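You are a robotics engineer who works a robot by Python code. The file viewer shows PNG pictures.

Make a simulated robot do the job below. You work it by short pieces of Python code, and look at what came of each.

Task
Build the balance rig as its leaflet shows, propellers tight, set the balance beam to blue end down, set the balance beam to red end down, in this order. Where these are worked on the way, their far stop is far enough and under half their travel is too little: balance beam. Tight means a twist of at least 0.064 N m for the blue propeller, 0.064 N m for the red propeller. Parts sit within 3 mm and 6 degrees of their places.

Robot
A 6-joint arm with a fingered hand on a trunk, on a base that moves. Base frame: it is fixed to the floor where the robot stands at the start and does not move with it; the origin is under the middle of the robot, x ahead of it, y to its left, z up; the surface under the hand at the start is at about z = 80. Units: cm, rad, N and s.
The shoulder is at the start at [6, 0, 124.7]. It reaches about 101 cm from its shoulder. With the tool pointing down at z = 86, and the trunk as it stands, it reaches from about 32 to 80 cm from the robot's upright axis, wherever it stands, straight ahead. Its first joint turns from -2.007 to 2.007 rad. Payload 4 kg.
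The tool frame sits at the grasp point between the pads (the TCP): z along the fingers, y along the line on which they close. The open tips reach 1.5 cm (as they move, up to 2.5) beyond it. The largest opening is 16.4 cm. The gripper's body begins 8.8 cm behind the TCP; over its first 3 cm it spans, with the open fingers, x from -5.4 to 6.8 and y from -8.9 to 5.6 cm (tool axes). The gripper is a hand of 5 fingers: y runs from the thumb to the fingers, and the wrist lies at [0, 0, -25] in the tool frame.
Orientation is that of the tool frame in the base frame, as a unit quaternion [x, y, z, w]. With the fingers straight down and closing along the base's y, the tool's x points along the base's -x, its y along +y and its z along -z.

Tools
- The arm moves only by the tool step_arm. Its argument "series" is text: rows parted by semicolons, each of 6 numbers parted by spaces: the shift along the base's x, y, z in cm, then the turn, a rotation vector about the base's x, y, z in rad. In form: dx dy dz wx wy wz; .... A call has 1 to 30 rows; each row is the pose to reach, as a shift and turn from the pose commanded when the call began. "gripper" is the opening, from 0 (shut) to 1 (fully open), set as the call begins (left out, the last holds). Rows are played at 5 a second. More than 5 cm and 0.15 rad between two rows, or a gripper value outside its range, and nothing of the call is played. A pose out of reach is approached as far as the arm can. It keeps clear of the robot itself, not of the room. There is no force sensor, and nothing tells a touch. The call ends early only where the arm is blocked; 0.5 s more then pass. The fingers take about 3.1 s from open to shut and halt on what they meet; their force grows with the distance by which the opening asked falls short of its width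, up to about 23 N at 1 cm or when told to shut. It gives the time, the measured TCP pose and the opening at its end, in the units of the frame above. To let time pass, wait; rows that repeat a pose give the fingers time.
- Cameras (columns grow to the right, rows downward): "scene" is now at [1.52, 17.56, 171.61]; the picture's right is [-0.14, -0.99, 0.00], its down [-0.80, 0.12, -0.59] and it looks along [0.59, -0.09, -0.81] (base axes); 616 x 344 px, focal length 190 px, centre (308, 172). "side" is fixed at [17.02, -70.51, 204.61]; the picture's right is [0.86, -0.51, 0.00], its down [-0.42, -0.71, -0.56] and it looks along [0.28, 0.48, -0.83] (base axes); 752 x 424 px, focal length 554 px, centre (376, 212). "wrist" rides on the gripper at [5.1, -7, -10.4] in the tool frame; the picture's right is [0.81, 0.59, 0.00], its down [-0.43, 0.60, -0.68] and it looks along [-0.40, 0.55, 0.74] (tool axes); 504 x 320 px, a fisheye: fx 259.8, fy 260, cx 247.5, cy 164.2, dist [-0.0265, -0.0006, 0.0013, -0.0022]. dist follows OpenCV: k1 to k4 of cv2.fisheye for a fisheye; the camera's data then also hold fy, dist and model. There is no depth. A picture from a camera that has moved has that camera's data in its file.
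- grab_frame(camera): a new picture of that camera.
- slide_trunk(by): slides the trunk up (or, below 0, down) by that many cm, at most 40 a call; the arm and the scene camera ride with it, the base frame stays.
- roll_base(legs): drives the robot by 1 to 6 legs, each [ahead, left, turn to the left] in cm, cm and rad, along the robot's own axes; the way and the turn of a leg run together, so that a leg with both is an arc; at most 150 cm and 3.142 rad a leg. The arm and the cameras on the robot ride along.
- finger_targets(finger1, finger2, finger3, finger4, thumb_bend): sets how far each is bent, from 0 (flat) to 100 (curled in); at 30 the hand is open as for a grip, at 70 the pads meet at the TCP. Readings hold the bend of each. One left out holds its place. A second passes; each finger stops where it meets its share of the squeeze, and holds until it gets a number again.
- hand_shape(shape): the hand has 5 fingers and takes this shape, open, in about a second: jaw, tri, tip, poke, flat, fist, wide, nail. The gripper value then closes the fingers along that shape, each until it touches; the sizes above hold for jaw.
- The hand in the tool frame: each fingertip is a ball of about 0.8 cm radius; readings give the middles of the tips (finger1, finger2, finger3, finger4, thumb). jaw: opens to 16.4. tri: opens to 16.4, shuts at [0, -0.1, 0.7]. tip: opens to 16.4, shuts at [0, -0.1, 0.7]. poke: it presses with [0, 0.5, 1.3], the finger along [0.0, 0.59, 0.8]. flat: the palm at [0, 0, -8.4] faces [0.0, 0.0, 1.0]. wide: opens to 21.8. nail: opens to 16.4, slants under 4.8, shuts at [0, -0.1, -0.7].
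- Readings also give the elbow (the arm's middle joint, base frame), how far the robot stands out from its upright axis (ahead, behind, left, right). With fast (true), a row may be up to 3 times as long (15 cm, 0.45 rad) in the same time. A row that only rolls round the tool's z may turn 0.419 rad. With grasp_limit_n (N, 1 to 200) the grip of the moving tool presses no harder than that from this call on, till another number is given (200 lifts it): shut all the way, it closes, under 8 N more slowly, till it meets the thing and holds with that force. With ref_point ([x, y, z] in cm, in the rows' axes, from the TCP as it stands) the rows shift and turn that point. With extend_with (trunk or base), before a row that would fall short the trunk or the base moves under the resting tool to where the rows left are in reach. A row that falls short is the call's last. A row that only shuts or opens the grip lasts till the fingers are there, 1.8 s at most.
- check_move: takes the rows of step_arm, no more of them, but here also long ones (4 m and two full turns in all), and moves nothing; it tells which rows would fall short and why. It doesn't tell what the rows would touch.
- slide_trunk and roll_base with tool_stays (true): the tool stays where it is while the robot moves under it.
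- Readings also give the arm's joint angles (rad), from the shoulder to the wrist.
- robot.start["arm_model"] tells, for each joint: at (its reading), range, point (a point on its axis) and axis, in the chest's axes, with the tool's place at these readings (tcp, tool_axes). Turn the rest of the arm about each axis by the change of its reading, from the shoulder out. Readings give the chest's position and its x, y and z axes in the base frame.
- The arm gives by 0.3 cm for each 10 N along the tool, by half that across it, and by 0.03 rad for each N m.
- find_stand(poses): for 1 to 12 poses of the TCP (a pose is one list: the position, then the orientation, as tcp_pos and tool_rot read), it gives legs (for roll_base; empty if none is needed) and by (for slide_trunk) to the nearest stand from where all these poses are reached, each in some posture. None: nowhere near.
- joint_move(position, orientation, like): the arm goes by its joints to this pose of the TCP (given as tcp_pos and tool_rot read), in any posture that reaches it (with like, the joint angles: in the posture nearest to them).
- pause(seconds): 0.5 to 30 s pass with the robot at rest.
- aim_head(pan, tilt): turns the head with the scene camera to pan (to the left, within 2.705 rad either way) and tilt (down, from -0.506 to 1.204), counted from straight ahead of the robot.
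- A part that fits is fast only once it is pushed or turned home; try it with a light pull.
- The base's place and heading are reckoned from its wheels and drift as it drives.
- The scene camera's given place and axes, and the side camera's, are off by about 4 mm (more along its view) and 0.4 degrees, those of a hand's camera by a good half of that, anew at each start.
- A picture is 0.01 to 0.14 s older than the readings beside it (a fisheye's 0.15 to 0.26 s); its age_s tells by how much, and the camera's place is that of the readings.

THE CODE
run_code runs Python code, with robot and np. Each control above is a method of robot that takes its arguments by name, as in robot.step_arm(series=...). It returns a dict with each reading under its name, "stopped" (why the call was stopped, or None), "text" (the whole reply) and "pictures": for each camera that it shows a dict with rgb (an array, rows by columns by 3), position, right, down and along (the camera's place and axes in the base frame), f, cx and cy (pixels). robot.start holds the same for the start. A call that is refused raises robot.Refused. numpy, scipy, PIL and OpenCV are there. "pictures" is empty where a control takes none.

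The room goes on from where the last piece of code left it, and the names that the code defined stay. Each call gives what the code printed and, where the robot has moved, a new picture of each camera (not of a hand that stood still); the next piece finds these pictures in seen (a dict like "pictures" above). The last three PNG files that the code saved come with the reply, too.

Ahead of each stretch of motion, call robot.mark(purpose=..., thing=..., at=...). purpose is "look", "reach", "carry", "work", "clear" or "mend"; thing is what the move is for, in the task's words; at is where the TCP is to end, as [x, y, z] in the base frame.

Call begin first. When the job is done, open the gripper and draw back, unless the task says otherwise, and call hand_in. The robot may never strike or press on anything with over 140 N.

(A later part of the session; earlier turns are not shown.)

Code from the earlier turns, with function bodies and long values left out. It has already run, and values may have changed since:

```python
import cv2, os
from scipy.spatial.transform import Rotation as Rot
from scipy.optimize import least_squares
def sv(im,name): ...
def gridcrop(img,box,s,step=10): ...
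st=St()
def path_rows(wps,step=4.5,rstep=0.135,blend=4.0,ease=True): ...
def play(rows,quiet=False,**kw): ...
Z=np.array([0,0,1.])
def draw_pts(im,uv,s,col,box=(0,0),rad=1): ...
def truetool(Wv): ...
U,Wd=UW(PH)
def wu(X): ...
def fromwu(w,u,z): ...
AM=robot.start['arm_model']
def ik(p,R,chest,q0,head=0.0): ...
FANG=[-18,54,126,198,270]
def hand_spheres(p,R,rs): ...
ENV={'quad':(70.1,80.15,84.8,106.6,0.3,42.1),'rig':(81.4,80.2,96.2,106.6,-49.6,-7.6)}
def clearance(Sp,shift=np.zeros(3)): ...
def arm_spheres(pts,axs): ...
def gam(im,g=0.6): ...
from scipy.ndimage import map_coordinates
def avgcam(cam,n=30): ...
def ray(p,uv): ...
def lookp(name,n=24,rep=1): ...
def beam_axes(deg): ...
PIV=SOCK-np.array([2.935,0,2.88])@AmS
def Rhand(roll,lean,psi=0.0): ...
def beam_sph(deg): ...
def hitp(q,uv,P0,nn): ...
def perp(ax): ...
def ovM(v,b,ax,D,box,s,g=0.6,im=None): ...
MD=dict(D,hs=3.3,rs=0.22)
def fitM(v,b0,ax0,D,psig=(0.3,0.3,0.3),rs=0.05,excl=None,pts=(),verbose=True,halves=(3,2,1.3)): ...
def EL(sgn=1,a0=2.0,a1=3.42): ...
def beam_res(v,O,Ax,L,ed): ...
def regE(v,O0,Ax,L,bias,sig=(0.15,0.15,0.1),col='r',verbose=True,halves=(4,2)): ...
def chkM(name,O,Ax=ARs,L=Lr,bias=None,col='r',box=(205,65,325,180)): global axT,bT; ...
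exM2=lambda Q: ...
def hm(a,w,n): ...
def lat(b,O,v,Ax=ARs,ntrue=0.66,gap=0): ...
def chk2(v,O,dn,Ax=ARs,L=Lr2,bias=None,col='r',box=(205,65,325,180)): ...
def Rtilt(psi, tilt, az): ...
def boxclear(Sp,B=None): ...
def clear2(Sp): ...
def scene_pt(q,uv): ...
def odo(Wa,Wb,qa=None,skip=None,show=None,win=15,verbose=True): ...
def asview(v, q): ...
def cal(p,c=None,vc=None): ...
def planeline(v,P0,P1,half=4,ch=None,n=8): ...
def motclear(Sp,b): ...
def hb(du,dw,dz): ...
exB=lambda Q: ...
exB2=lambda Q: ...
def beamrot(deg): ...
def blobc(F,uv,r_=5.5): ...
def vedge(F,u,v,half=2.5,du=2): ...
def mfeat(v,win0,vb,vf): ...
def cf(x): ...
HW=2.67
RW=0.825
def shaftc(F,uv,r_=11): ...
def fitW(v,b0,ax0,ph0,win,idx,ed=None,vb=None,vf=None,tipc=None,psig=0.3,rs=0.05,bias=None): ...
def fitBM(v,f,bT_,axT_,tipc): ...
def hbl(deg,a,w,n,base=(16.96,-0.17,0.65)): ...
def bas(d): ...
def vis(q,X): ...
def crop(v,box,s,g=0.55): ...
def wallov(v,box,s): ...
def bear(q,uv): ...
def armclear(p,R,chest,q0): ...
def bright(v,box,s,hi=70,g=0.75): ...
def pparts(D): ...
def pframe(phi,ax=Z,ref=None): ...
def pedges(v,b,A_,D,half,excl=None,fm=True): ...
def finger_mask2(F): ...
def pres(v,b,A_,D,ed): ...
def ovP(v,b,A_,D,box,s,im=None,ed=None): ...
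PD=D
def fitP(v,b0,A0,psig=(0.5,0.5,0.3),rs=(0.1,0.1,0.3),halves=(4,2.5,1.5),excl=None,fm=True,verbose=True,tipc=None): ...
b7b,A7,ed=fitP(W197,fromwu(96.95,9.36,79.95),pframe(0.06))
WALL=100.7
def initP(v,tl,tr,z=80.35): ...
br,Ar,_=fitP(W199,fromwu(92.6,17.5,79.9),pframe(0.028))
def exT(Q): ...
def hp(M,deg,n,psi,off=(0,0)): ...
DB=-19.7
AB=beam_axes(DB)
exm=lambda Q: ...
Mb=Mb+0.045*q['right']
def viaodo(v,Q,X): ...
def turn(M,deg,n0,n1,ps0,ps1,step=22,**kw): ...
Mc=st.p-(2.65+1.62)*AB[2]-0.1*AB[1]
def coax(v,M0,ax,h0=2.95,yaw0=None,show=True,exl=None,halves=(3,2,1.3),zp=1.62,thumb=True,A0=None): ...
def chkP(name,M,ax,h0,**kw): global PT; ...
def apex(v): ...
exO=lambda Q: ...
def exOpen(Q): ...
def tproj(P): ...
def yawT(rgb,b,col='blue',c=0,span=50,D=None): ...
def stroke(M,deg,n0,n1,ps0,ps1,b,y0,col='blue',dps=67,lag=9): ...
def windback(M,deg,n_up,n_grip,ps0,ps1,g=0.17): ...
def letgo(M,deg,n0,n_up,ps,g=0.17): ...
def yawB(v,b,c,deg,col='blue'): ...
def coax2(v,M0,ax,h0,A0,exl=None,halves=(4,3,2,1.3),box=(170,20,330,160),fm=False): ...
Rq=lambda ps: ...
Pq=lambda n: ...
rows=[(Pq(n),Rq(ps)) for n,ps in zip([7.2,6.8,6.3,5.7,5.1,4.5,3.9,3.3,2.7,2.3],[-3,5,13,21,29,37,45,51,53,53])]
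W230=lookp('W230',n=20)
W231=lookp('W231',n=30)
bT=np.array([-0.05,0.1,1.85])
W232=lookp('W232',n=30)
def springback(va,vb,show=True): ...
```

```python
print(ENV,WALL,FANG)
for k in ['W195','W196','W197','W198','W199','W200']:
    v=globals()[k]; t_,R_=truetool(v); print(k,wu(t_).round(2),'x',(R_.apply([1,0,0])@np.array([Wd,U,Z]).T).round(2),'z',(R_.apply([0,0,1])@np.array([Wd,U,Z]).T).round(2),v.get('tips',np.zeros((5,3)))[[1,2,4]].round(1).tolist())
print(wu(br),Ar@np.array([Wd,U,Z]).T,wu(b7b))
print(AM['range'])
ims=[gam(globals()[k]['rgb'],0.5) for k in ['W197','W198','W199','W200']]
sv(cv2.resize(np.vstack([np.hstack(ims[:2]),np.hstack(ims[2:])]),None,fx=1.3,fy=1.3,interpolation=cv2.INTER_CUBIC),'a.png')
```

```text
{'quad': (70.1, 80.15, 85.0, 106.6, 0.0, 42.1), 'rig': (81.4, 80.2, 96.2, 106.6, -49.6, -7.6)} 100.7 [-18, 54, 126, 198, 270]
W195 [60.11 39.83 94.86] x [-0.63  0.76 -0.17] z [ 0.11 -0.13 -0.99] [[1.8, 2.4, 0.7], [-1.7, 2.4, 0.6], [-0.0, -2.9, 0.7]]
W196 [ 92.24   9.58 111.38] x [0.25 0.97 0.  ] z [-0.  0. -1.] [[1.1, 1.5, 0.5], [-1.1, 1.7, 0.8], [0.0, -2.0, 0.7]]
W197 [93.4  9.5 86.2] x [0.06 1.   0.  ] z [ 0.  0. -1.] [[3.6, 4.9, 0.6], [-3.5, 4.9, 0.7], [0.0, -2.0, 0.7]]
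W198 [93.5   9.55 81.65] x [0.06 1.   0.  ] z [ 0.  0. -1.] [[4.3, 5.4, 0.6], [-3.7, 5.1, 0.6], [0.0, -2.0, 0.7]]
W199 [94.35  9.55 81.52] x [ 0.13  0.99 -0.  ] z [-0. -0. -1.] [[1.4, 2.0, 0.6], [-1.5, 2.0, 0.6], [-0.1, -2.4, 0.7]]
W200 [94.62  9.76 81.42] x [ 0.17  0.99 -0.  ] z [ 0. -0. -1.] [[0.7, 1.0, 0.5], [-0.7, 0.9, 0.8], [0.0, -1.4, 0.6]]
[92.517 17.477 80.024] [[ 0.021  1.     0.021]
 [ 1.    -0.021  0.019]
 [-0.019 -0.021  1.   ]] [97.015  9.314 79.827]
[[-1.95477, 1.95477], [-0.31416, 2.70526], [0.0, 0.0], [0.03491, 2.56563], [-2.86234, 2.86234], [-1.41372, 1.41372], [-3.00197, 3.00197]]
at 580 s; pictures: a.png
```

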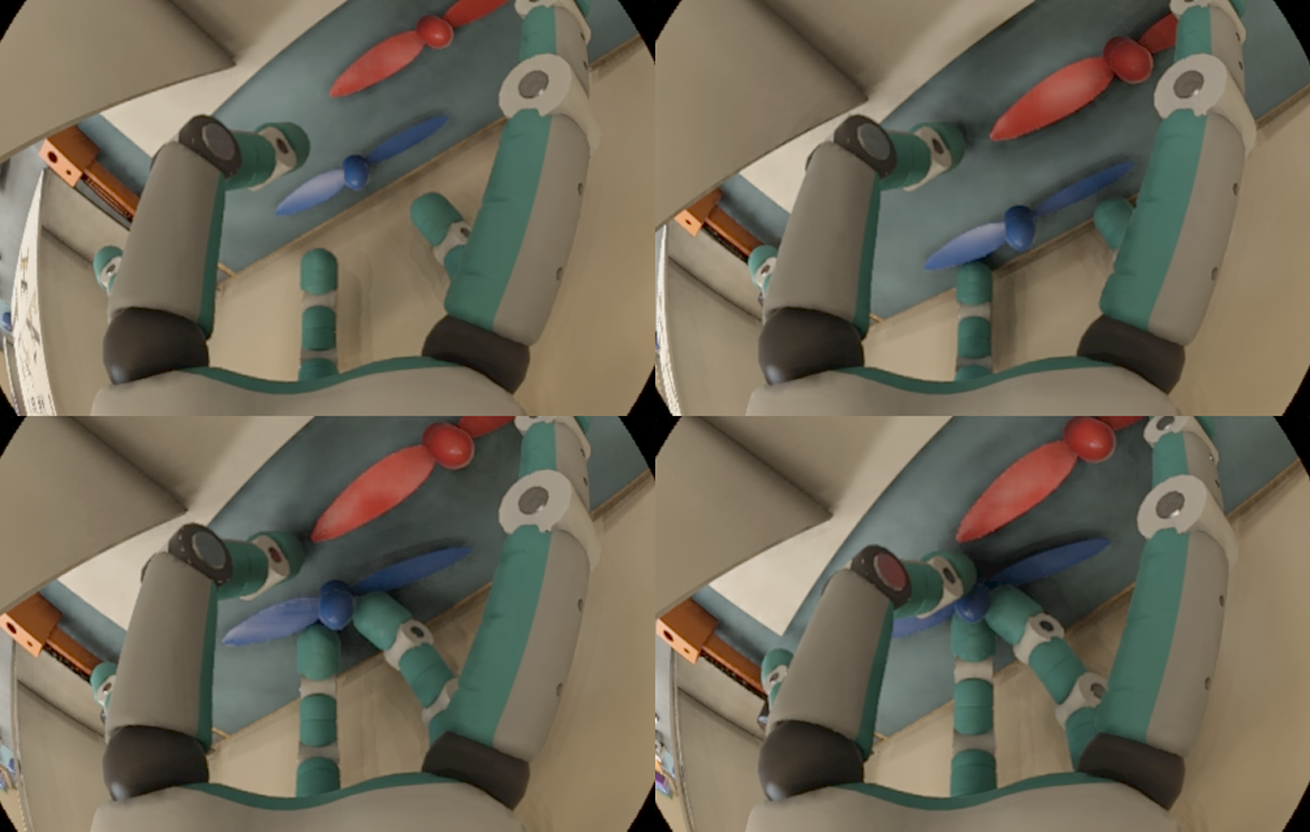

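```python
def ribclear(Sp,us=(8.5,33.6)):
    X=wu(Sp[:,:3]); T=np.array([[70.1,80.15],[88.2,80],[85,106.6]],np.float32); d=np.array([-cv2.pointPolygonTest(T,(float(a),float(b)),True) for a,b in X[:,[0,2]]]).clip(0)
    return round(float(min((np.hypot(d,np.clip(abs(X[:,1]-u)-0.3,0,None))-Sp[:,3]).min() for u in us)),1)
def plateclear(Sp):
    X=wu(Sp[:,:3]); return round(float((np.linalg.norm(X-np.clip(X,[70,0,79],[89.05,42,80.2]),axis=1)-Sp[:,3]).min()),1)
def rigsph(deg,props=(1,)):
    L,D=beam_sph(deg); Ax=beam_axes(deg); E=[]
    for sg in(1,-1):
        E+=[[*(PIV+np.array([sg*16.7,0,n])@Ax),1.4] for n in(1.5,2.4)]+[[*(PIV+np.array([sg*16.7,0,3.9])@Ax),0.4]]
        if sg in props:
            E+=[[*(PIV+np.array([sg*16.7,0,4.9])@Ax),0.85]]
            yw=np.radians(146 if sg==1 else YR); E+=[[*(PIV+np.array([sg*16.7+k*np.cos(yw),k*np.sin(yw),4.0])@Ax),0.75] for k in np.linspace(-5.7,5.7,13)]
    return np.vstack([L,D,np.array(E)])
def report(rows,rs,extra=None,OB=None,every=1):
    qj=np.array(st.last['joint angles']); chest=np.array(st.last['chest position'])
    for i,(p,R) in enumerate(rows):
        qj,ok,pts,axs=ik(p,R,chest,qj,0.0); Sp=hand_spheres(p,R,rs)
        if extra is not None: Sp=np.vstack([Sp,np.c_[p+R.apply(extra[:,:3]),extra[:,3]]])
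        c=clearance(Sp); ca=clearance(arm_spheres(pts,axs))
        ob='' if OB is None else round(float((np.linalg.norm(Sp[:,None,:3]-OB[None,:,:3],axis=2)-Sp[:,None,3]-OB[None,:,3]).min()),1)
        if i%every==0 or i==len(rows)-1: print(i,wu(p).round(1),ok,'wall',c['wall'],'quad',c['quad'],'rib',ribclear(Sp),'plate',plateclear(Sp),'tab',c['table'],'| arm',ca['wall'],ca['quad'],'| rig',ob,'q',qj[[0,4,5,6]].round(2))
Rv=lambda ps:Rhand(0,0,np.radians(ps))
wps=[(Pq(5.0),Rq(19)),(fromwu(64,33,106),Rhand(-8,0,np.radians(5))),(fromwu(78,25,113.5),Rv(-8)),(fromwu(91,21.5,113.5),Rv(-15)),(fromwu(93.75,21.3,108),Rv(-15)),(fromwu(93.75,21,93),Rv(-15)),(fromwu(92.9,18.6,88.5),Rv(-1)),(fromwu(92.6,17.6,85),Rv(4))]
rows=path_rows(wps,step=4.5,blend=2.5)
report(rows+[(fromwu(92.55,17.5,81.45),Rv(4))],[11.8,2.3,2.3,11.8,2.25],OB=rigsph(DB))
```

```text
0 [60.1 38.7 93.6] True wall 34.3 quad 11.7 rib 12.5 plate 13.9 tab 10.6 | arm 34.9 21.9 | rig 0.7 q [-1.07 -0.29  0.84  0.77]
1 [61.2 37.3 97.6] True wall 33.3 quad 12.8 rib 13.1 plate 16.9 tab 14.9 | arm 33.8 22.8 | rig 3.6 q [-1.02 -0.25  0.84  0.74]
2 [ 62.4  35.4 101.3] True wall 32.2 quad 13.7 rib 13.7 plate 20.0 tab 19.2 | arm 32.6 24.5 | rig 7.0 q [-0.95 -0.21  0.84  0.71]
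3 [ 63.8  33.5 105. ] True wall 31.0 quad 14.5 rib 14.6 plate 23.4 tab 23.3 | arm 31.5 26.5 | rig 10.4 q [-0.87 -0.16  0.86  0.67]
4 [ 66.7  31.4 107.5] True wall 28.3 quad 13.2 rib 13.2 plate 25.5 tab 25.8 | arm 28.7 26.9 | rig 12.7 q [-0.78 -0.12  0.88  0.61]
5 [ 70.2  29.5 109.3] True wall 24.9 quad 11.0 rib 11.0 plate 27.4 tab 27.7 | arm 25.4 26.9 | rig 14.7 q [-0.69 -0.08  0.92  0.55]
6 [ 73.6  27.5 111.2] True wall 21.3 quad 9.2 rib 9.8 plate 29.3 tab 29.6 | arm 22.1 27.3 | rig 15.9 q [-0.61 -0.05  0.96  0.5 ]
7 [ 77.1  25.5 112.9] True wall 17.7 quad 7.2 rib 9.6 plate 31.1 tab 31.5 | arm 18.8 28.1 | rig 17.5 q [-0.54 -0.01  1.01  0.46]
8 [ 81.2  24.1 113.5] True wall 13.5 quad 5.5 rib 8.8 plate 31.7 tab 32.0 | arm 14.9 28.0 | rig 19.8 q [-0.49  0.    1.06  0.44]
9 [ 85.4  23.  113.5] True wall 9.2 quad 5.5 rib 7.0 plate 31.7 tab 32.0 | arm 10.7 27.8 | rig 22.3 q [-0.45  0.    1.11  0.45]
10 [ 89.7  21.9 113.4] True wall 4.8 quad 5.6 rib 7.5 plate 31.5 tab 31.9 | arm 6.6 28.0 | rig 25.1 q [-0.42  0.    1.18  0.45]
11 [ 92.6  21.4 110.4] True wall 1.9 quad 3.9 rib 4.6 plate 28.6 tab 28.9 | arm 3.7 25.5 | rig 26.1 q [-0.4   0.    1.18  0.45]
12 [ 93.7  21.3 106.2] True wall 0.8 quad 1.4 rib 2.6 plate 24.5 tab 24.7 | arm 2.5 21.9 | rig 25.8 q [-0.39  0.    1.13  0.45]
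13 [ 93.8  21.2 101.8] True wall 0.7 quad 2.5 rib 2.2 plate 20.1 tab 20.3 | arm 2.5 17.8 | rig 25.1 q [-0.39  0.    1.05  0.44]
14 [93.8 21.1 97.4] True wall 0.7 quad 1.6 rib 1.8 plate 15.8 tab 15.9 | arm 2.5 13.8 | rig 24.7 q [-0.39  0.    0.99  0.44]
15 [93.7 20.8 93. ] True wall 0.9 quad 1.7 rib 1.2 plate 11.4 tab 11.6 | arm 2.6 10.1 | rig 24.8 q [-0.39 -0.    0.93  0.41]
16 [93.2 19.5 90.2] True wall 1.6 quad 2.0 rib 0.6 plate 8.6 tab 8.7 | arm 3.1 7.6 | rig 23.0 q [-0.37 -0.    0.88  0.27]
17 [92.8 18.1 86.9] True wall 2.3 quad 2.5 rib 1.5 plate 5.2 tab 5.4 | arm 3.6 5.1 | rig 21.1 q [-0.35 -0.    0.82  0.12]
18 [92.6 17.6 85. ] True wall 2.4 quad 3.0 rib 1.8 plate 3.4 tab 3.5 | arm 3.8 3.5 | rig 20.4 q [-0.34 -0.    0.8   0.06]
19 [92.6 17.5 81.4] True wall 2.4 quad 4.0 rib 1.4 plate 0.5 tab -0.0 | arm 3.8 1.1 | rig 20.3 q [-0.34 -0.    0.77  0.06]
at 580 s; pictures: none, as the robot has not moved
```

```python
wps=[(Pq(5.0),Rq(19)),(fromwu(64,33,106),Rhand(-8,0,np.radians(5))),(fromwu(78,25,113.5),Rv(-8)),(fromwu(91.3,21.5,113.5),Rv(-14)),(fromwu(93.65,21.3,108.5),Rv(-14)),(fromwu(93.65,21.1,94),Rv(-14)),(fromwu(93.4,20.4,90.5),Rv(-5)),(fromwu(92.8,18.4,87.3),Rv(3)),(fromwu(92.65,17.6,85),Rv(4))]
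rows=path_rows(wps,step=4.3,blend=2.5)
report(rows[11:],[11.8,2.3,2.3,11.8,2.25])
robot.mark(purpose='reach',thing='red propeller',at=list(np.round(fromwu(92.55,17.5,81.45),1)))
r=play(rows,gripper=0.17)
W233=lookp('W233',n=30); S233=avgcam('side',12)
t_,R_=truetool(W233)
br2,Ar2,ed=fitP(W233,br,Ar,halves=(6,4,2.5,1.5),excl=exOpen,psig=(0.5,0.5,0.1),rs=(0.02,0.02,0.2))
sv(ovP(W233,br2,Ar2,PD,(170,40,340,170),7,ed=ed),'a.png'); sv(gridcrop(gam(S233['rgb'],0.8),(280,0,460,130),6,10),'b.png')
```

```text
0 [ 90.9  21.6 112.9] True wall 3.6 quad 5.9 rib 6.9 plate 31.1 tab 31.5 | arm 5.3 27.7 | rig  q [-0.41  0.    1.19  0.44]
1 [ 93.1  21.3 109.5] True wall 1.4 quad 3.3 rib 4.0 plate 27.8 tab 28.1 | arm 3.2 24.9 | rig  q [-0.4   0.    1.17  0.43]
2 [ 93.7  21.3 105.5] True wall 0.9 quad 1.5 rib 2.5 plate 23.8 tab 24.0 | arm 2.6 21.2 | rig  q [-0.39  0.    1.11  0.43]
3 [ 93.6  21.2 101.3] True wall 0.9 quad 2.5 rib 2.1 plate 19.7 tab 19.9 | arm 2.6 17.3 | rig  q [-0.39  0.    1.05  0.43]
4 [93.6 21.1 97.2] True wall 0.9 quad 1.4 rib 1.8 plate 15.6 tab 15.7 | arm 2.6 13.6 | rig  q [-0.39  0.    0.98  0.43]
5 [93.6 20.9 93.1] True wall 1.1 quad 1.4 rib 1.3 plate 11.5 tab 11.6 | arm 2.7 10.1 | rig  q [-0.39  0.    0.93  0.38]
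6 [93.3 20.  90.1] True wall 1.7 quad 1.9 rib 1.1 plate 8.5 tab 8.6 | arm 3.0 7.5 | rig  q [-0.38 -0.    0.88  0.23]
7 [92.8 18.3 86.7] True wall 2.2 quad 2.5 rib 1.8 plate 5.1 tab 5.3 | arm 3.6 4.9 | rig  q [-0.35 -0.    0.82  0.09]
8 [92.7 17.6 85. ] True wall 2.3 quad 3.1 rib 1.9 plate 3.4 tab 3.5 | arm 3.7 3.5 | rig  q [-0.34 -0.    0.8   0.06]
t 584.7 tcp [86.43, 36.62, 85.1] rot [0.599, 0.801, -0.002, -0.001] open 2.82 stopped None
  err [-0.479  0.006  0.1  ] rot err(mrad) [-1.994  4.002  5.78 ] joints [-0.356, 1.134, 0.0, 1.218, 0.002, 0.789, 0.059]
  bend [0.0, 63.0, 63.0, 0.0, 63.0] tips [[11.33, -3.69, -1.15], [1.22, 1.87, 0.71], [-1.28, 1.65, 0.67], [-11.28, -3.69, -1.03], [0.03, -2.17, 0.61]]
camtool err [-0.331 -0.055  0.186] [1.736 3.576 5.606]
t 585.2 err [-0.46 -0.02  0.11] in beam [ 0.03 -0.45  0.13] bend [0.0, 63.0, 63.0, 0.0, 63.0] open 2.82
prop [92.65 17.7  79.81] in tool [0.09 0.02 5.19] axis [-0.028 -0.038 -0.999] yaw in tool 5.2 sd [0.02 0.02 0.04] [0.5 0.6 0.3] rms 0.37 [49, 85, 10]
at 585 s; pictures: scene, wrist, side, a.png, b.png
```

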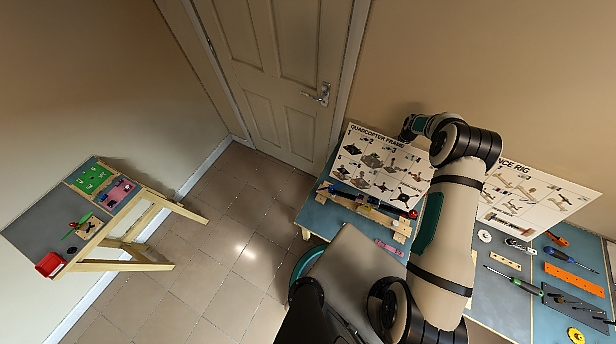

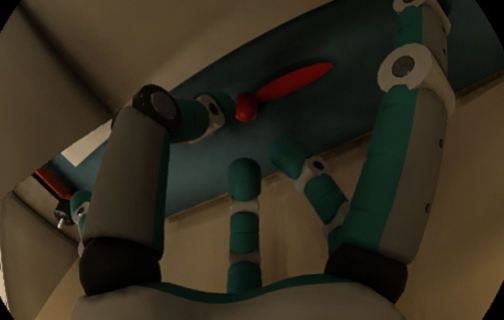

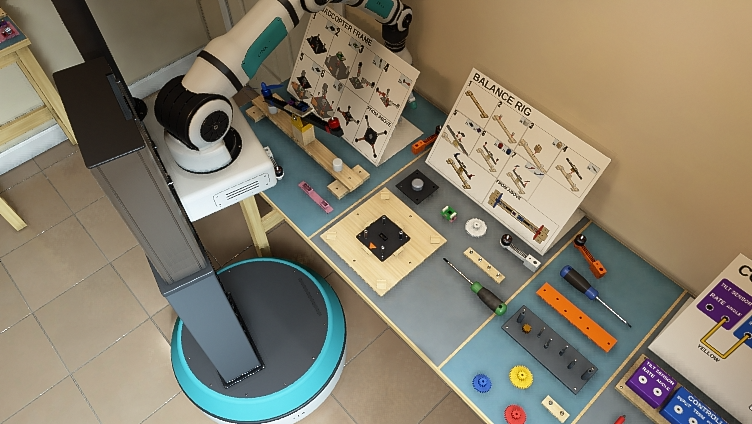

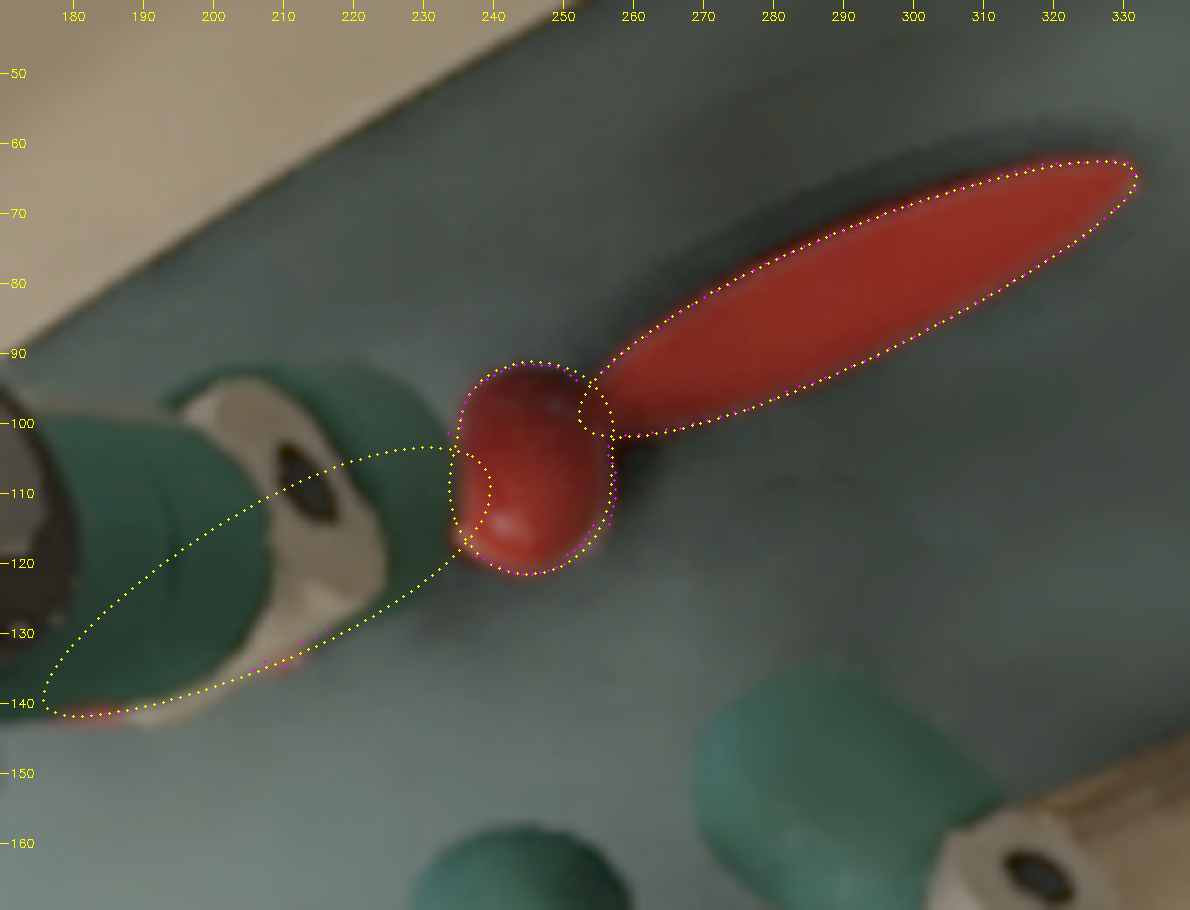

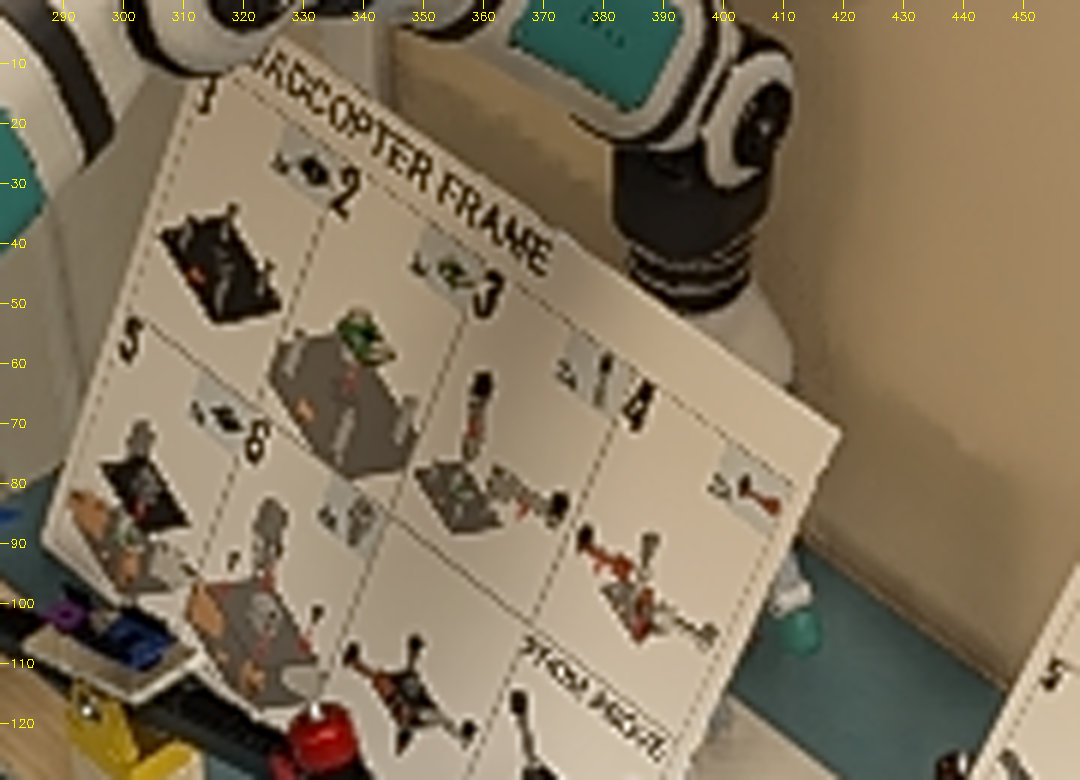

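```python
pg=fromwu(92.65,17.68,81.48)
r=play([(fromwu(92.65,17.65,83.3),Rv(4)),(fromwu(92.65,17.68,82.0),Rv(4)),(pg,Rv(4))],quiet=False)
r=play([(pg,Rv(4))],gripper=0.0,grasp_limit_n=15)
W234=lookp('W234',n=30); t_,R_=truetool(W234); print(W234['tips'][[1,2,4]])
b_,A_,ed=fitP(W234,t_+R_.apply([0,0,1.62]),Ar2,halves=(5,3,2,1.3),excl=exT,fm=False,psig=(0.2,0.2,0.1),rs=(0.03,0.03,0.3))
sv(ovP(W234,b_,A_,PD,(170,60,350,190),6,ed=ed),'a.png')
```

```text
t 586.2 tcp [86.36, 36.72, 81.67] rot [0.6, 0.8, -0.002, -0.001] open 2.82 stopped None
  err [-0.532  0.028  0.19 ] rot err(mrad) [-1.994  4.003  2.981] joints [-0.358, 1.213, 0.0, 1.166, 0.002, 0.763, 0.063]
  bend [0.0, 63.0, 63.0, 0.0, 63.0] tips [[11.33, -3.69, -1.15], [1.22, 1.87, 0.71], [-1.28, 1.65, 0.67], [-11.28, -3.69, -1.03], [0.03, -2.17, 0.61]]
t 587.9 tcp [86.19, 36.78, 81.59] rot [0.6, 0.8, -0.002, -0.001] open 1.15 stopped None
  err [-0.702  0.088  0.11 ] rot err(mrad) [-1.994  4.003  2.981] joints [-0.358, 1.213, 0.0, 1.169, 0.002, 0.759, 0.063]
  bend [15.0, 68.0, 68.0, 17.0, 67.0] tips [[10.12, -3.26, -0.12], [0.73, 1.06, 0.66], [-0.89, 1.15, 0.63], [-10.09, -3.36, -0.07], [0.01, -1.19, 0.58]]
camtool err [-0.466 -0.112  0.146] [1.716 3.51  4.618]
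t 588.4 err [-0.69  0.09  0.12] in beam [ 0.17 -0.66  0.19] bend [17.0, 68.0, 68.0, 24.0, 67.0] open 1.15
[[ 0.73  1.06  0.66]
 [-0.89  1.15  0.63]
 [-0.01 -1.31  0.6 ]]
prop [92.83 17.54 79.77] in tool [-0.16  0.17  1.7 ] axis [-0.02   0.003 -1.   ] yaw in tool 7.1 sd [0.02 0.03 0.05] [0.4 0.9 0.6] rms 0.23 [37, 92, 23]
at 588 s; pictures: scene, wrist, side, a.png
```

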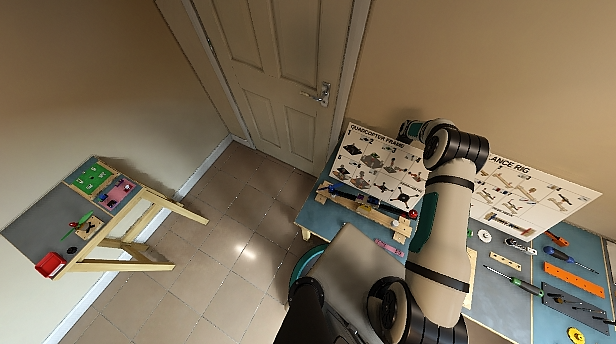

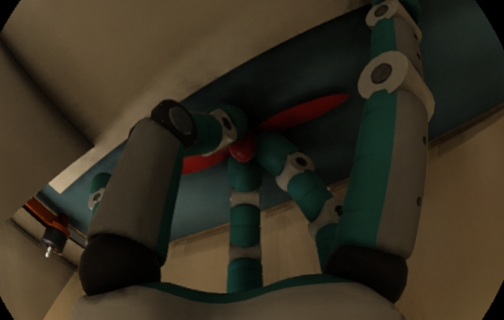

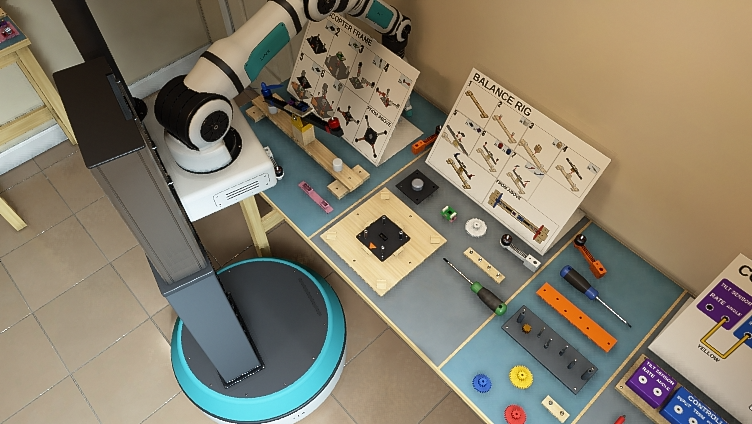

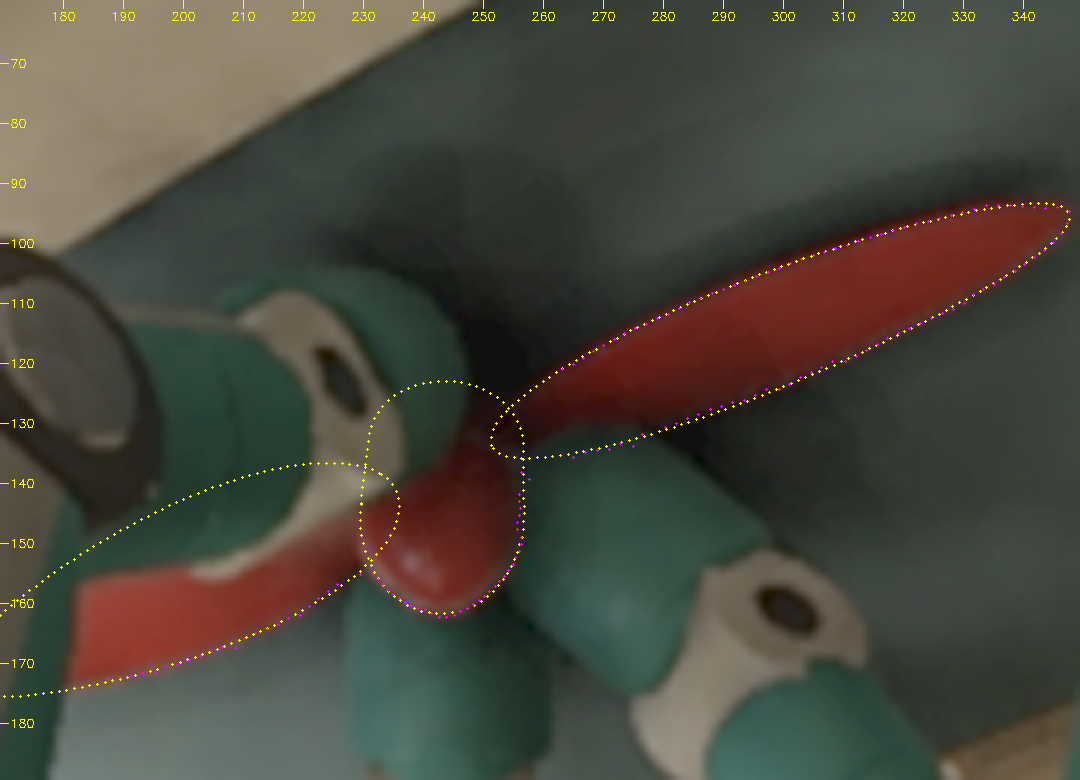

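```python
print(((Mb-PIV)@AB.T).round(2),((Mc-PIV)@AB.T).round(2))
PIVp=PIV-0.2*Wd-0.3*U
mr=np.array([-16.62,-0.05,0.93]); MRu=PIVp+mr@AB; DR=20.3; MRd=PIVp+mr@beam_axes(DR); print(wu(MRu).round(2),wu(MRd).round(2))
t_,R_=truetool(W234); PT=R_.inv().apply(A_); pT=np.array([-0.08,0.08,1.6])
prop_sph=np.array([[*(pT+k*PT[0]+0.4*PT[2]*0),0.8] for k in np.linspace(-5.6,5.6,9)])
wps=[(fromwu(92.7,17.7,85),Rv(4)),(fromwu(92.85,18.4,87.3),Rv(3)),(fromwu(93.4,20.4,90.5),Rv(-5)),(fromwu(93.65,21.1,94),Rv(-14)),(fromwu(93.65,21.1,109),Rv(-14)),(fromwu(90.5,20,113),Rv(-12)),(fromwu(78,15,113),Rhand(-6,0,np.radians(0))),(fromwu(65,10,110),Rhand(-16,0,np.radians(10))),hp(MRu,DB,6.2,15)]
rows=path_rows(wps,step=4.3,blend=2.5)
report(rows,[9.6,1.3,1.3,9.6,1.3],extra=prop_sph,OB=rigsph(DB))
qj=np.array(st.last['joint angles']); ch=np.array(st.last['chest position'])
for p,R in rows: qj,ok,_,_=ik(p,R,ch,qj)
for ps in(15,50,85,100): qj,ok,_,_=ik(*hp(MRu,DB,3,ps),ch,qj); print(ps,ok,qj.round(2))
for d in np.linspace(DB,DR,6): qj,ok,_,_=ik(*hp(PIVp+mr@beam_axes(d),d,3,100),ch,qj); print(d,ok,qj.round(2))
```

```text
[16.85 -0.46  0.88] [16.88 -0.55  0.88]
[60.25  5.13 98.99] [60.25  4.56 87.62]
0 [92.7 17.7 83.8] True wall 2.8 quad 3.3 rib 1.6 plate 2.4 tab 1.5 | arm 3.7 2.7 | rig 20.5 q [-0.35 -0.    0.79  0.07]
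1 [93.  18.8 87.9] True wall 2.6 quad 2.3 rib 2.1 plate 6.1 tab 5.5 | arm 3.3 5.9 | rig 21.6 q [-0.36 -0.    0.84  0.13]
2 [93.4 20.4 91.1] True wall 2.0 quad 1.7 rib 2.9 plate 8.9 tab 8.7 | arm 2.9 8.4 | rig 23.3 q [-0.39 -0.    0.89  0.29]
3 [93.6 21.  94.7] True wall 1.6 quad 0.9 rib 3.7 plate 12.3 tab 12.3 | arm 2.6 11.4 | rig 25.4 q [-0.39  0.    0.95  0.42]
4 [93.7 21.1 99. ] True wall 1.5 quad 2.5 rib 4.0 plate 16.5 tab 16.6 | arm 2.6 15.2 | rig 25.6 q [-0.39  0.    1.01  0.43]
5 [ 93.7  21.1 103.2] True wall 1.5 quad 3.1 rib 4.3 plate 20.7 tab 20.9 | arm 2.6 19.1 | rig 26.4 q [-0.39  0.    1.07  0.43]
6 [ 93.6  21.1 107.5] True wall 1.6 quad 2.6 rib 4.5 plate 24.9 tab 25.1 | arm 2.7 23.1 | rig 27.4 q [-0.39  0.    1.14  0.43]
7 [ 91.9  20.5 111.3] True wall 3.3 quad 3.9 rib 5.0 plate 28.6 tab 28.9 | arm 4.4 26.3 | rig 26.9 q [-0.39 -0.    1.17  0.4 ]
8 [ 88.3  19.1 113. ] True wall 6.9 quad 4.3 rib 5.7 plate 30.4 tab 30.7 | arm 7.9 27.4 | rig 24.6 q [-0.39 -0.02  1.14  0.36]
9 [ 84.4  17.6 113. ] True wall 11.0 quad 3.9 rib 5.4 plate 30.2 tab 30.6 | arm 11.8 27.2 | rig 21.6 q [-0.38 -0.06  1.08  0.31]
10 [ 80.4  16.  113. ] True wall 15.1 quad 4.9 rib 6.8 plate 30.1 tab 30.4 | arm 15.7 27.5 | rig 18.8 q [-0.38 -0.1   1.04  0.26]
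11 [ 76.5  14.4 112.6] True wall 19.1 quad 8.0 rib 9.4 plate 29.5 tab 29.8 | arm 19.6 27.8 | rig 16.3 q [-0.39 -0.15  0.99  0.24]
12 [ 72.6  12.9 111.7] True wall 22.8 quad 11.0 rib 11.5 plate 28.3 tab 28.7 | arm 23.4 28.0 | rig 13.8 q [-0.4  -0.21  0.95  0.24]
13 [ 68.7  11.4 110.9] True wall 26.6 quad 13.6 rib 13.8 plate 27.2 tab 27.5 | arm 27.2 28.8 | rig 10.5 q [-0.41 -0.28  0.92  0.25]
14 [ 64.9   9.9 109.7] True wall 30.4 quad 16.3 rib 16.3 plate 26.2 tab 26.1 | arm 30.9 29.5 | rig 7.1 q [-0.42 -0.36  0.88  0.28]
15 [ 61.6   8.5 107.4] True wall 33.6 quad 17.9 rib 17.9 plate 24.9 tab 23.6 | arm 34.1 29.5 | rig 3.3 q [-0.43 -0.44  0.82  0.31]
16 [ 60.2   7.8 106.3] True wall 35.0 quad 18.6 rib 18.6 plate 24.4 tab 22.4 | arm 35.4 29.6 | rig 1.9 q [-0.43 -0.48  0.79  0.33]
15 True [-0.4   0.13  0.    2.46 -0.54  0.7   0.37]
50 True [-0.4   0.13  0.    2.46 -0.54  0.7  -0.24]
85 True [-0.4   0.13  0.    2.46 -0.54  0.7  -0.85]
100 True [-0.4   0.13  0.    2.46 -0.54  0.7  -1.11]
-19.7 True [-0.4   0.13  0.    2.46 -0.54  0.7  -1.11]
-11.7 True [-0.25  0.15  0.    2.47 -0.39  0.56 -1.37]
-3.6999999999999993 True [-0.11  0.21  0.    2.47 -0.14  0.46 -1.71]
4.300000000000001 True [ 0.01  0.29  0.    2.45  0.18  0.43 -2.13]
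12.3 True [ 0.12  0.4   0.    2.4   0.48  0.45 -2.52]
20.3 True [ 0.21  0.53  0.    2.35  0.68  0.52 -2.81]
at 588 s; pictures: none, as the robot has not moved
```

```python
robot.mark(purpose='carry',thing='red propeller',at=list(np.round(hp(MRd,DR,3.0,100)[0],1)))
r=play(rows)
W235=lookp('W235',n=30); t_,R_=truetool(W235); print(W235['tips'][[1,2,4]])
b_,A_,ed=fitP(W235,t_+R_.apply(pT),R_.apply(PT),halves=(5,3,2,1.3),excl=exT,fm=False,psig=(0.2,0.2,0.02),rs=(0.03,0.03,0.3))
box=(170,30,350,180); im=ovP(W235,b_,A_,PD,box,6,ed=ed); ovM(W235,MRu,AB[2],MD,box,6,im=im); sv(im,'a.png')
```

```text
t 592.3 tcp [56.78, 20.23, 106.4] rot [0.51, 0.842, -0.126, 0.118] open 1.13 stopped None
  err [-0.4   -0.011  0.086] rot err(mrad) [-4.117  3.201  8.1  ] joints [-0.45, 0.038, 0.0, 2.449, -0.478, 0.796, 0.325]
  bend [17.0, 68.0, 68.0, 27.0, 67.0] tips [[10.05, -3.18, -0.02], [0.78, 0.89, 0.71], [-0.89, 1.15, 0.63], [-8.98, -2.96, 0.5], [-0.01, -1.31, 0.6]]
camtool err [-0.483 -0.07   0.287] [-1.765  4.666  6.032]
t 592.8 err [-0.43  0.03  0.12] in beam [ 0.07 -0.42  0.15] bend [17.0, 68.0, 68.0, 27.0, 67.0] open 1.13
[[ 0.78  0.89  0.71]
 [-0.89  1.15  0.63]
 [-0.01 -1.31  0.6 ]]
prop [ 60.24   7.18 104.82] in tool [-0.11  0.07  1.62] axis [ 0.042  0.071 -0.997] yaw in tool 9.9 sd [0.02 0.03 0.04] [0.4 0.7 0.5] rms 0.32 [21, 87, 23]
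at 593 s; pictures: scene, wrist, side, a.png
```

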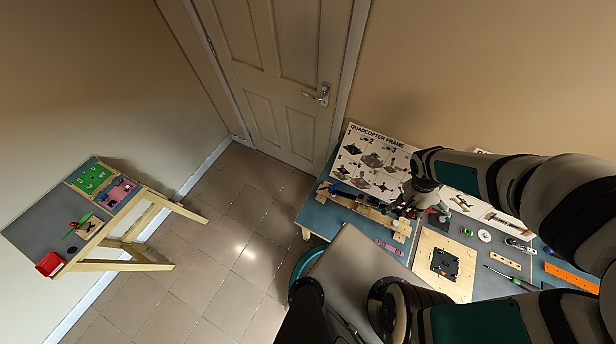

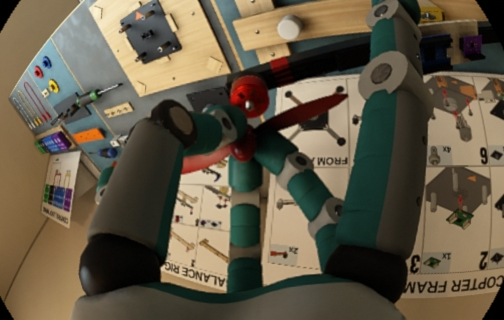

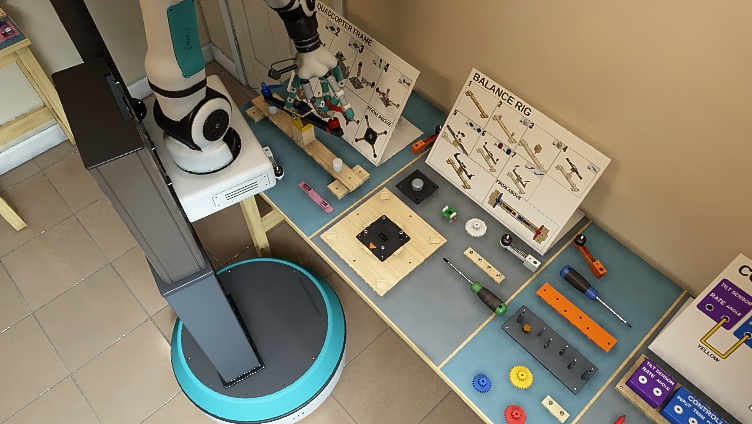

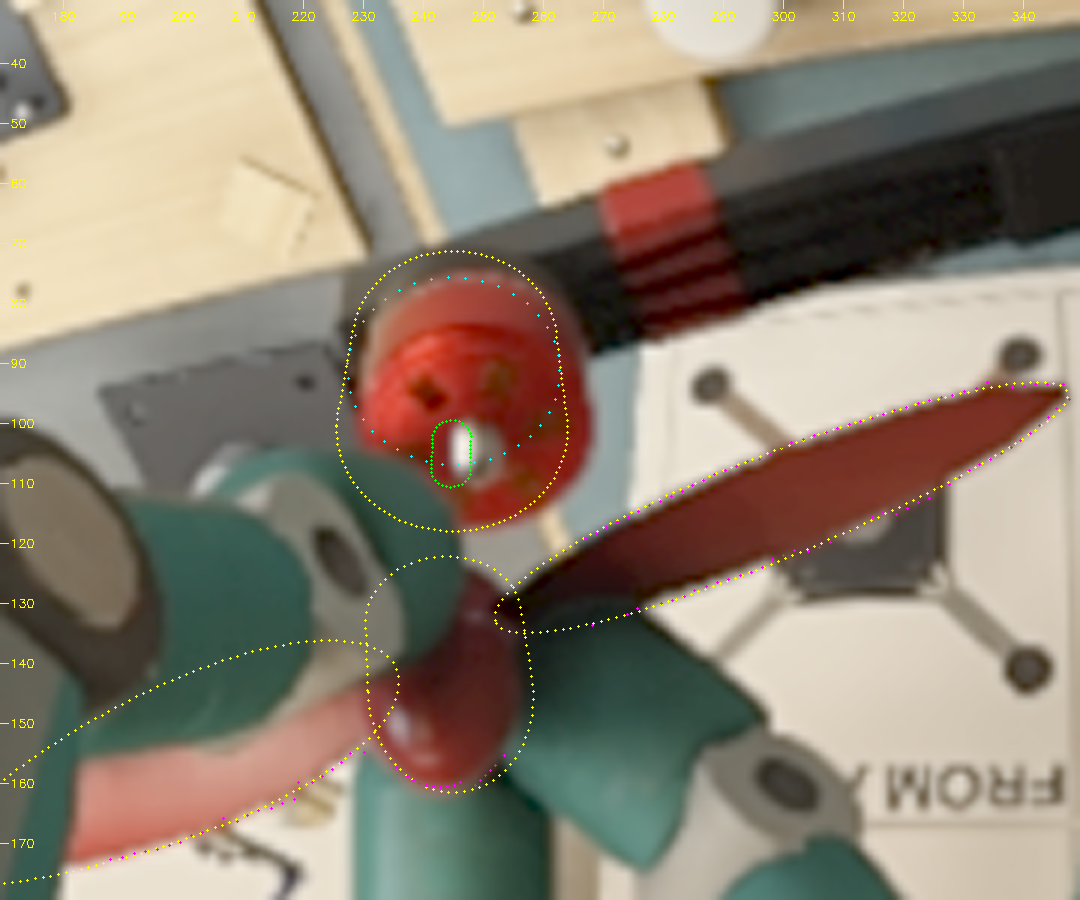

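```python
exm=lambda Q:exT(Q)|(Q[:,1]>119)|((Q[:,0]<246)&(Q[:,1]>103))
M1,ax1,ed=fitM(W235,MRu+0.25*AB[0],AB[2],MD,psig=(0.4,0.4,0.3),rs=0.01,excl=exm,halves=(4,3,2,1.3)); print(((M1-MRu)@AB.T).round(2))
im=gridcrop(gam(W235['rgb'],0.5),(210,60,290,130),8,10); ovM(W235,M1,ax1,MD,(210,60,290,130),8,im=im); draw_pts(im,ed['E'],8,(255,0,255),(210,60,290,130),2); imA=im
rows=[hp(M1,DB,n,ps) for n,ps in zip(np.linspace(6.2,4.9,12)[1:],np.linspace(15,102,12)[1:])]
r=play(rows)
W236=lookp('W236',n=30); t_,R_=truetool(W236); print(W236['tips'][[1,2,4]])
M2,ax2,ed=fitM(W236,M1,AB[2],MD,psig=(0.4,0.4,0.3),rs=0.01,excl=exm,halves=(4,3,2,1.3)); print(((M2-MRu)@AB.T).round(2))
im=gridcrop(gam(W236['rgb'],0.5),(210,70,290,140),8,10); ovM(W236,M2,ax2,MD,(210,70,290,140),8,im=im); draw_pts(im,ed['E'],8,(255,0,255),(210,70,290,140),2)
sv(np.hstack([imA,im]),'a.png')
b_,A_,ed=fitP(W236,t_+R_.apply(pT),R_.apply(PT),halves=(5,3,2,1.3),excl=exT,fm=False,psig=(0.2,0.2,0.02),rs=(0.03,0.03,0.3))
sv(ovP(W236,b_,A_,PD,(170,60,350,190),6,ed=ed),'b.png')
```

```text
motor: bottom in tool [0.266 0.08  7.535] axis [ 0.013  0.01  -1.   ] sd [0.018 0.042 0.09  0.01  0.014] rms 0.54 52
[ 0.33 -0.11  0.26]
t 595.4 tcp [56.6, 20.17, 105.47] rot [-0.21, 0.962, -0.172, 0.001] open 1.13 stopped None
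  err [-0.545  0.123  0.191] rot err(mrad) [-1.976 -0.547  9.427] joints [-0.45, 0.063, 0.0, 2.459, -0.497, 0.764, -1.168]
  bend [17.0, 69.0, 68.0, 27.0, 67.0] tips [[10.05, -3.18, -0.02], [0.74, 0.92, 0.64], [-0.82, 1.02, 0.56], [-8.98, -2.96, 0.5], [-0.01, -1.31, 0.6]]
camtool err [-0.414  0.104  0.23 ] [-4.105  0.157  2.524]
t 595.9 err [-0.55  0.13  0.2 ] in beam [ 0.16 -0.51  0.27] bend [17.0, 69.0, 68.0, 27.0, 67.0] open 1.13
[[ 0.74  0.92  0.64]
 [-0.82  1.02  0.56]
 [-0.01 -1.31  0.6 ]]
motor: bottom in tool [-0.168  0.113  6.01 ] axis [ 0.04   0.008 -0.999] sd [0.079 0.042 0.204 0.011 0.015] rms 0.5 31
[ 0.36 -0.03  0.75]
prop [ 60.25   7.16 103.71] in tool [-0.19  0.05  1.64] axis [ 0.01   0.032 -0.999] yaw in tool 8.2 sd [0.02 0.03 0.04] [0.4 0.8 0.6] rms 0.36 [39, 91, 23]
at 596 s; pictures: scene, wrist, side, a.png, b.png
```

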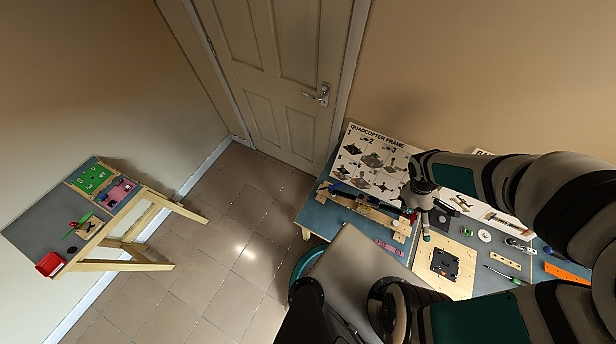

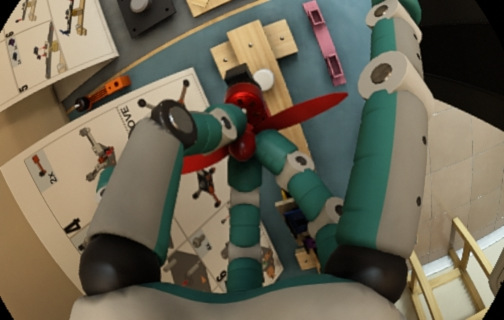

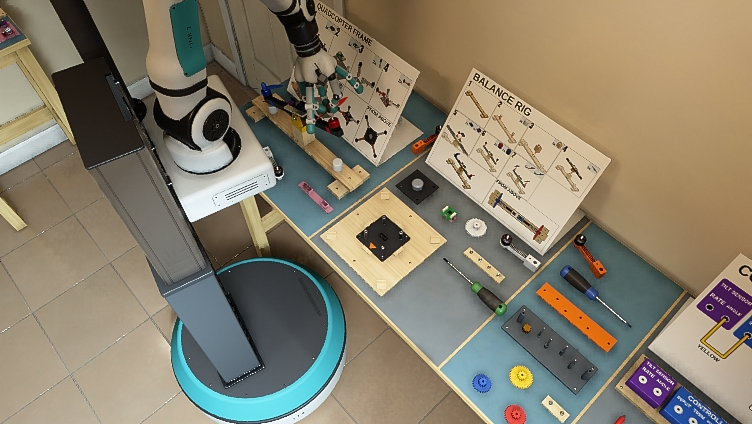

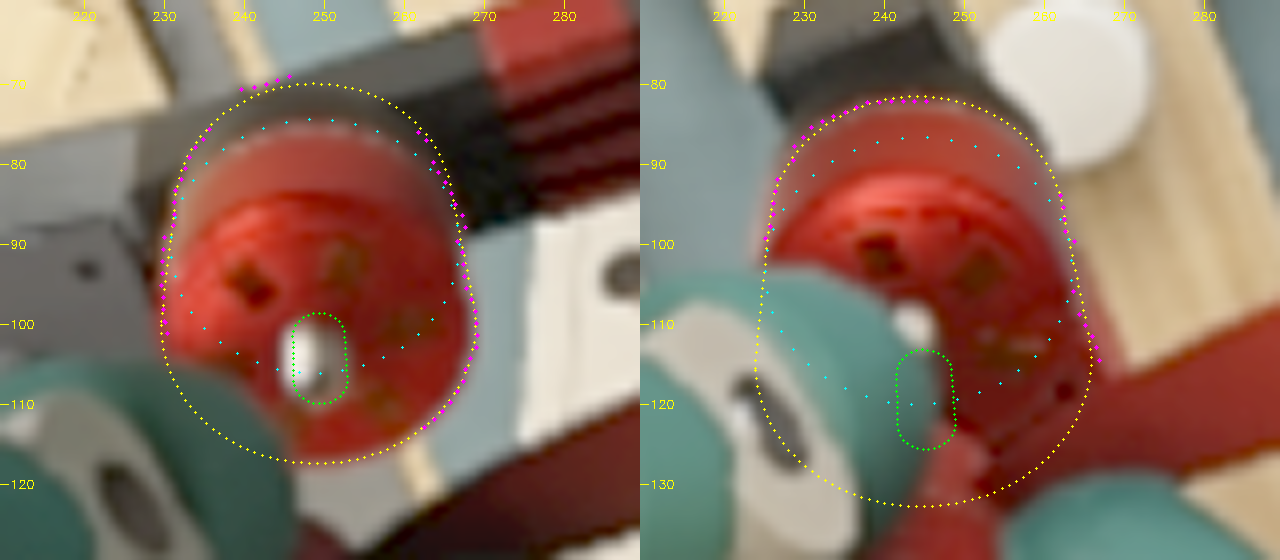

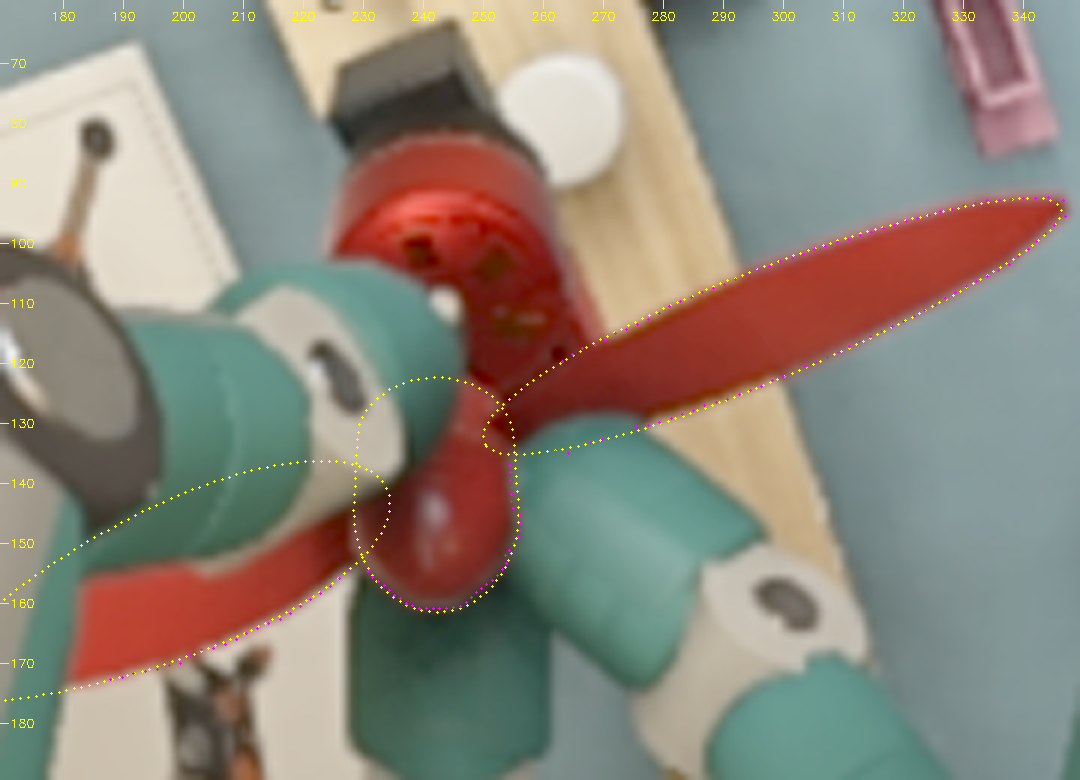

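```python
print(HW,RW)
def darkc(F,uv,r_=4.2):
    g=-np.log(F[...,0]+5)+0.7*np.log(F[...,1]+5); up=4; ax=np.arange(-r_*up,r_*up+1)/up; uv=np.array(uv,float)
    for i in range(4):
        X,Y=np.meshgrid(uv[0]+ax,uv[1]+ax); p_=map_coordinates(g,[Y,X],order=1); m=(X-uv[0])**2+(Y-uv[1])**2<r_**2; lo=np.percentile(p_[m],20); hi=np.percentile(p_[m],95)
        w_=np.clip((p_-lo)/(hi-lo)-0.3,0,0.5)*m; uv=np.array([(X*w_).sum(),(Y*w_).sum()])/w_.sum()
    return uv
w1=np.array([darkc(W235['F'],p) for p in [(240.75,94.9),(252.4,93.3),(260.8,100.8),(257,109.8)]]); w2=np.array([darkc(W236['F'],p) for p in [(239.25,101.4),(252,103.5),(255.1,112.9)]]); print(w1.round(1),w2.round(1))
def winang(v,w,M,ax):
    q=cal(v); e1,e2=perp(ax); P=np.array([hitp(q,p,M+HW*ax,ax) for p in w])-M; return np.degrees(np.arctan2(P@e2,P@e1)),np.hypot(P@e1,P@e2)
M2=M1-0.1*AB[2]
print(winang(W235,w1,M1,AB[2]),winang(W236,w2,M2,AB[2]))
```

```text
2.67 0.825
[[240.6  94.5]
 [252.9  92.7]
 [260.4 100.3]
 [253.6 108. ]] [[236.5 109. ]
 [251.9 104.4]
 [255.2 114. ]]
(array([110.95 ,  48.7  ,  -8.455, -73.44 ]), array([0.805, 0.788, 0.804, 0.561])) (array([-139.546,  117.379,   55.921]), array([0.566, 0.758, 0.712]))
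at 596 s; pictures: none, as the robot has not moved
```

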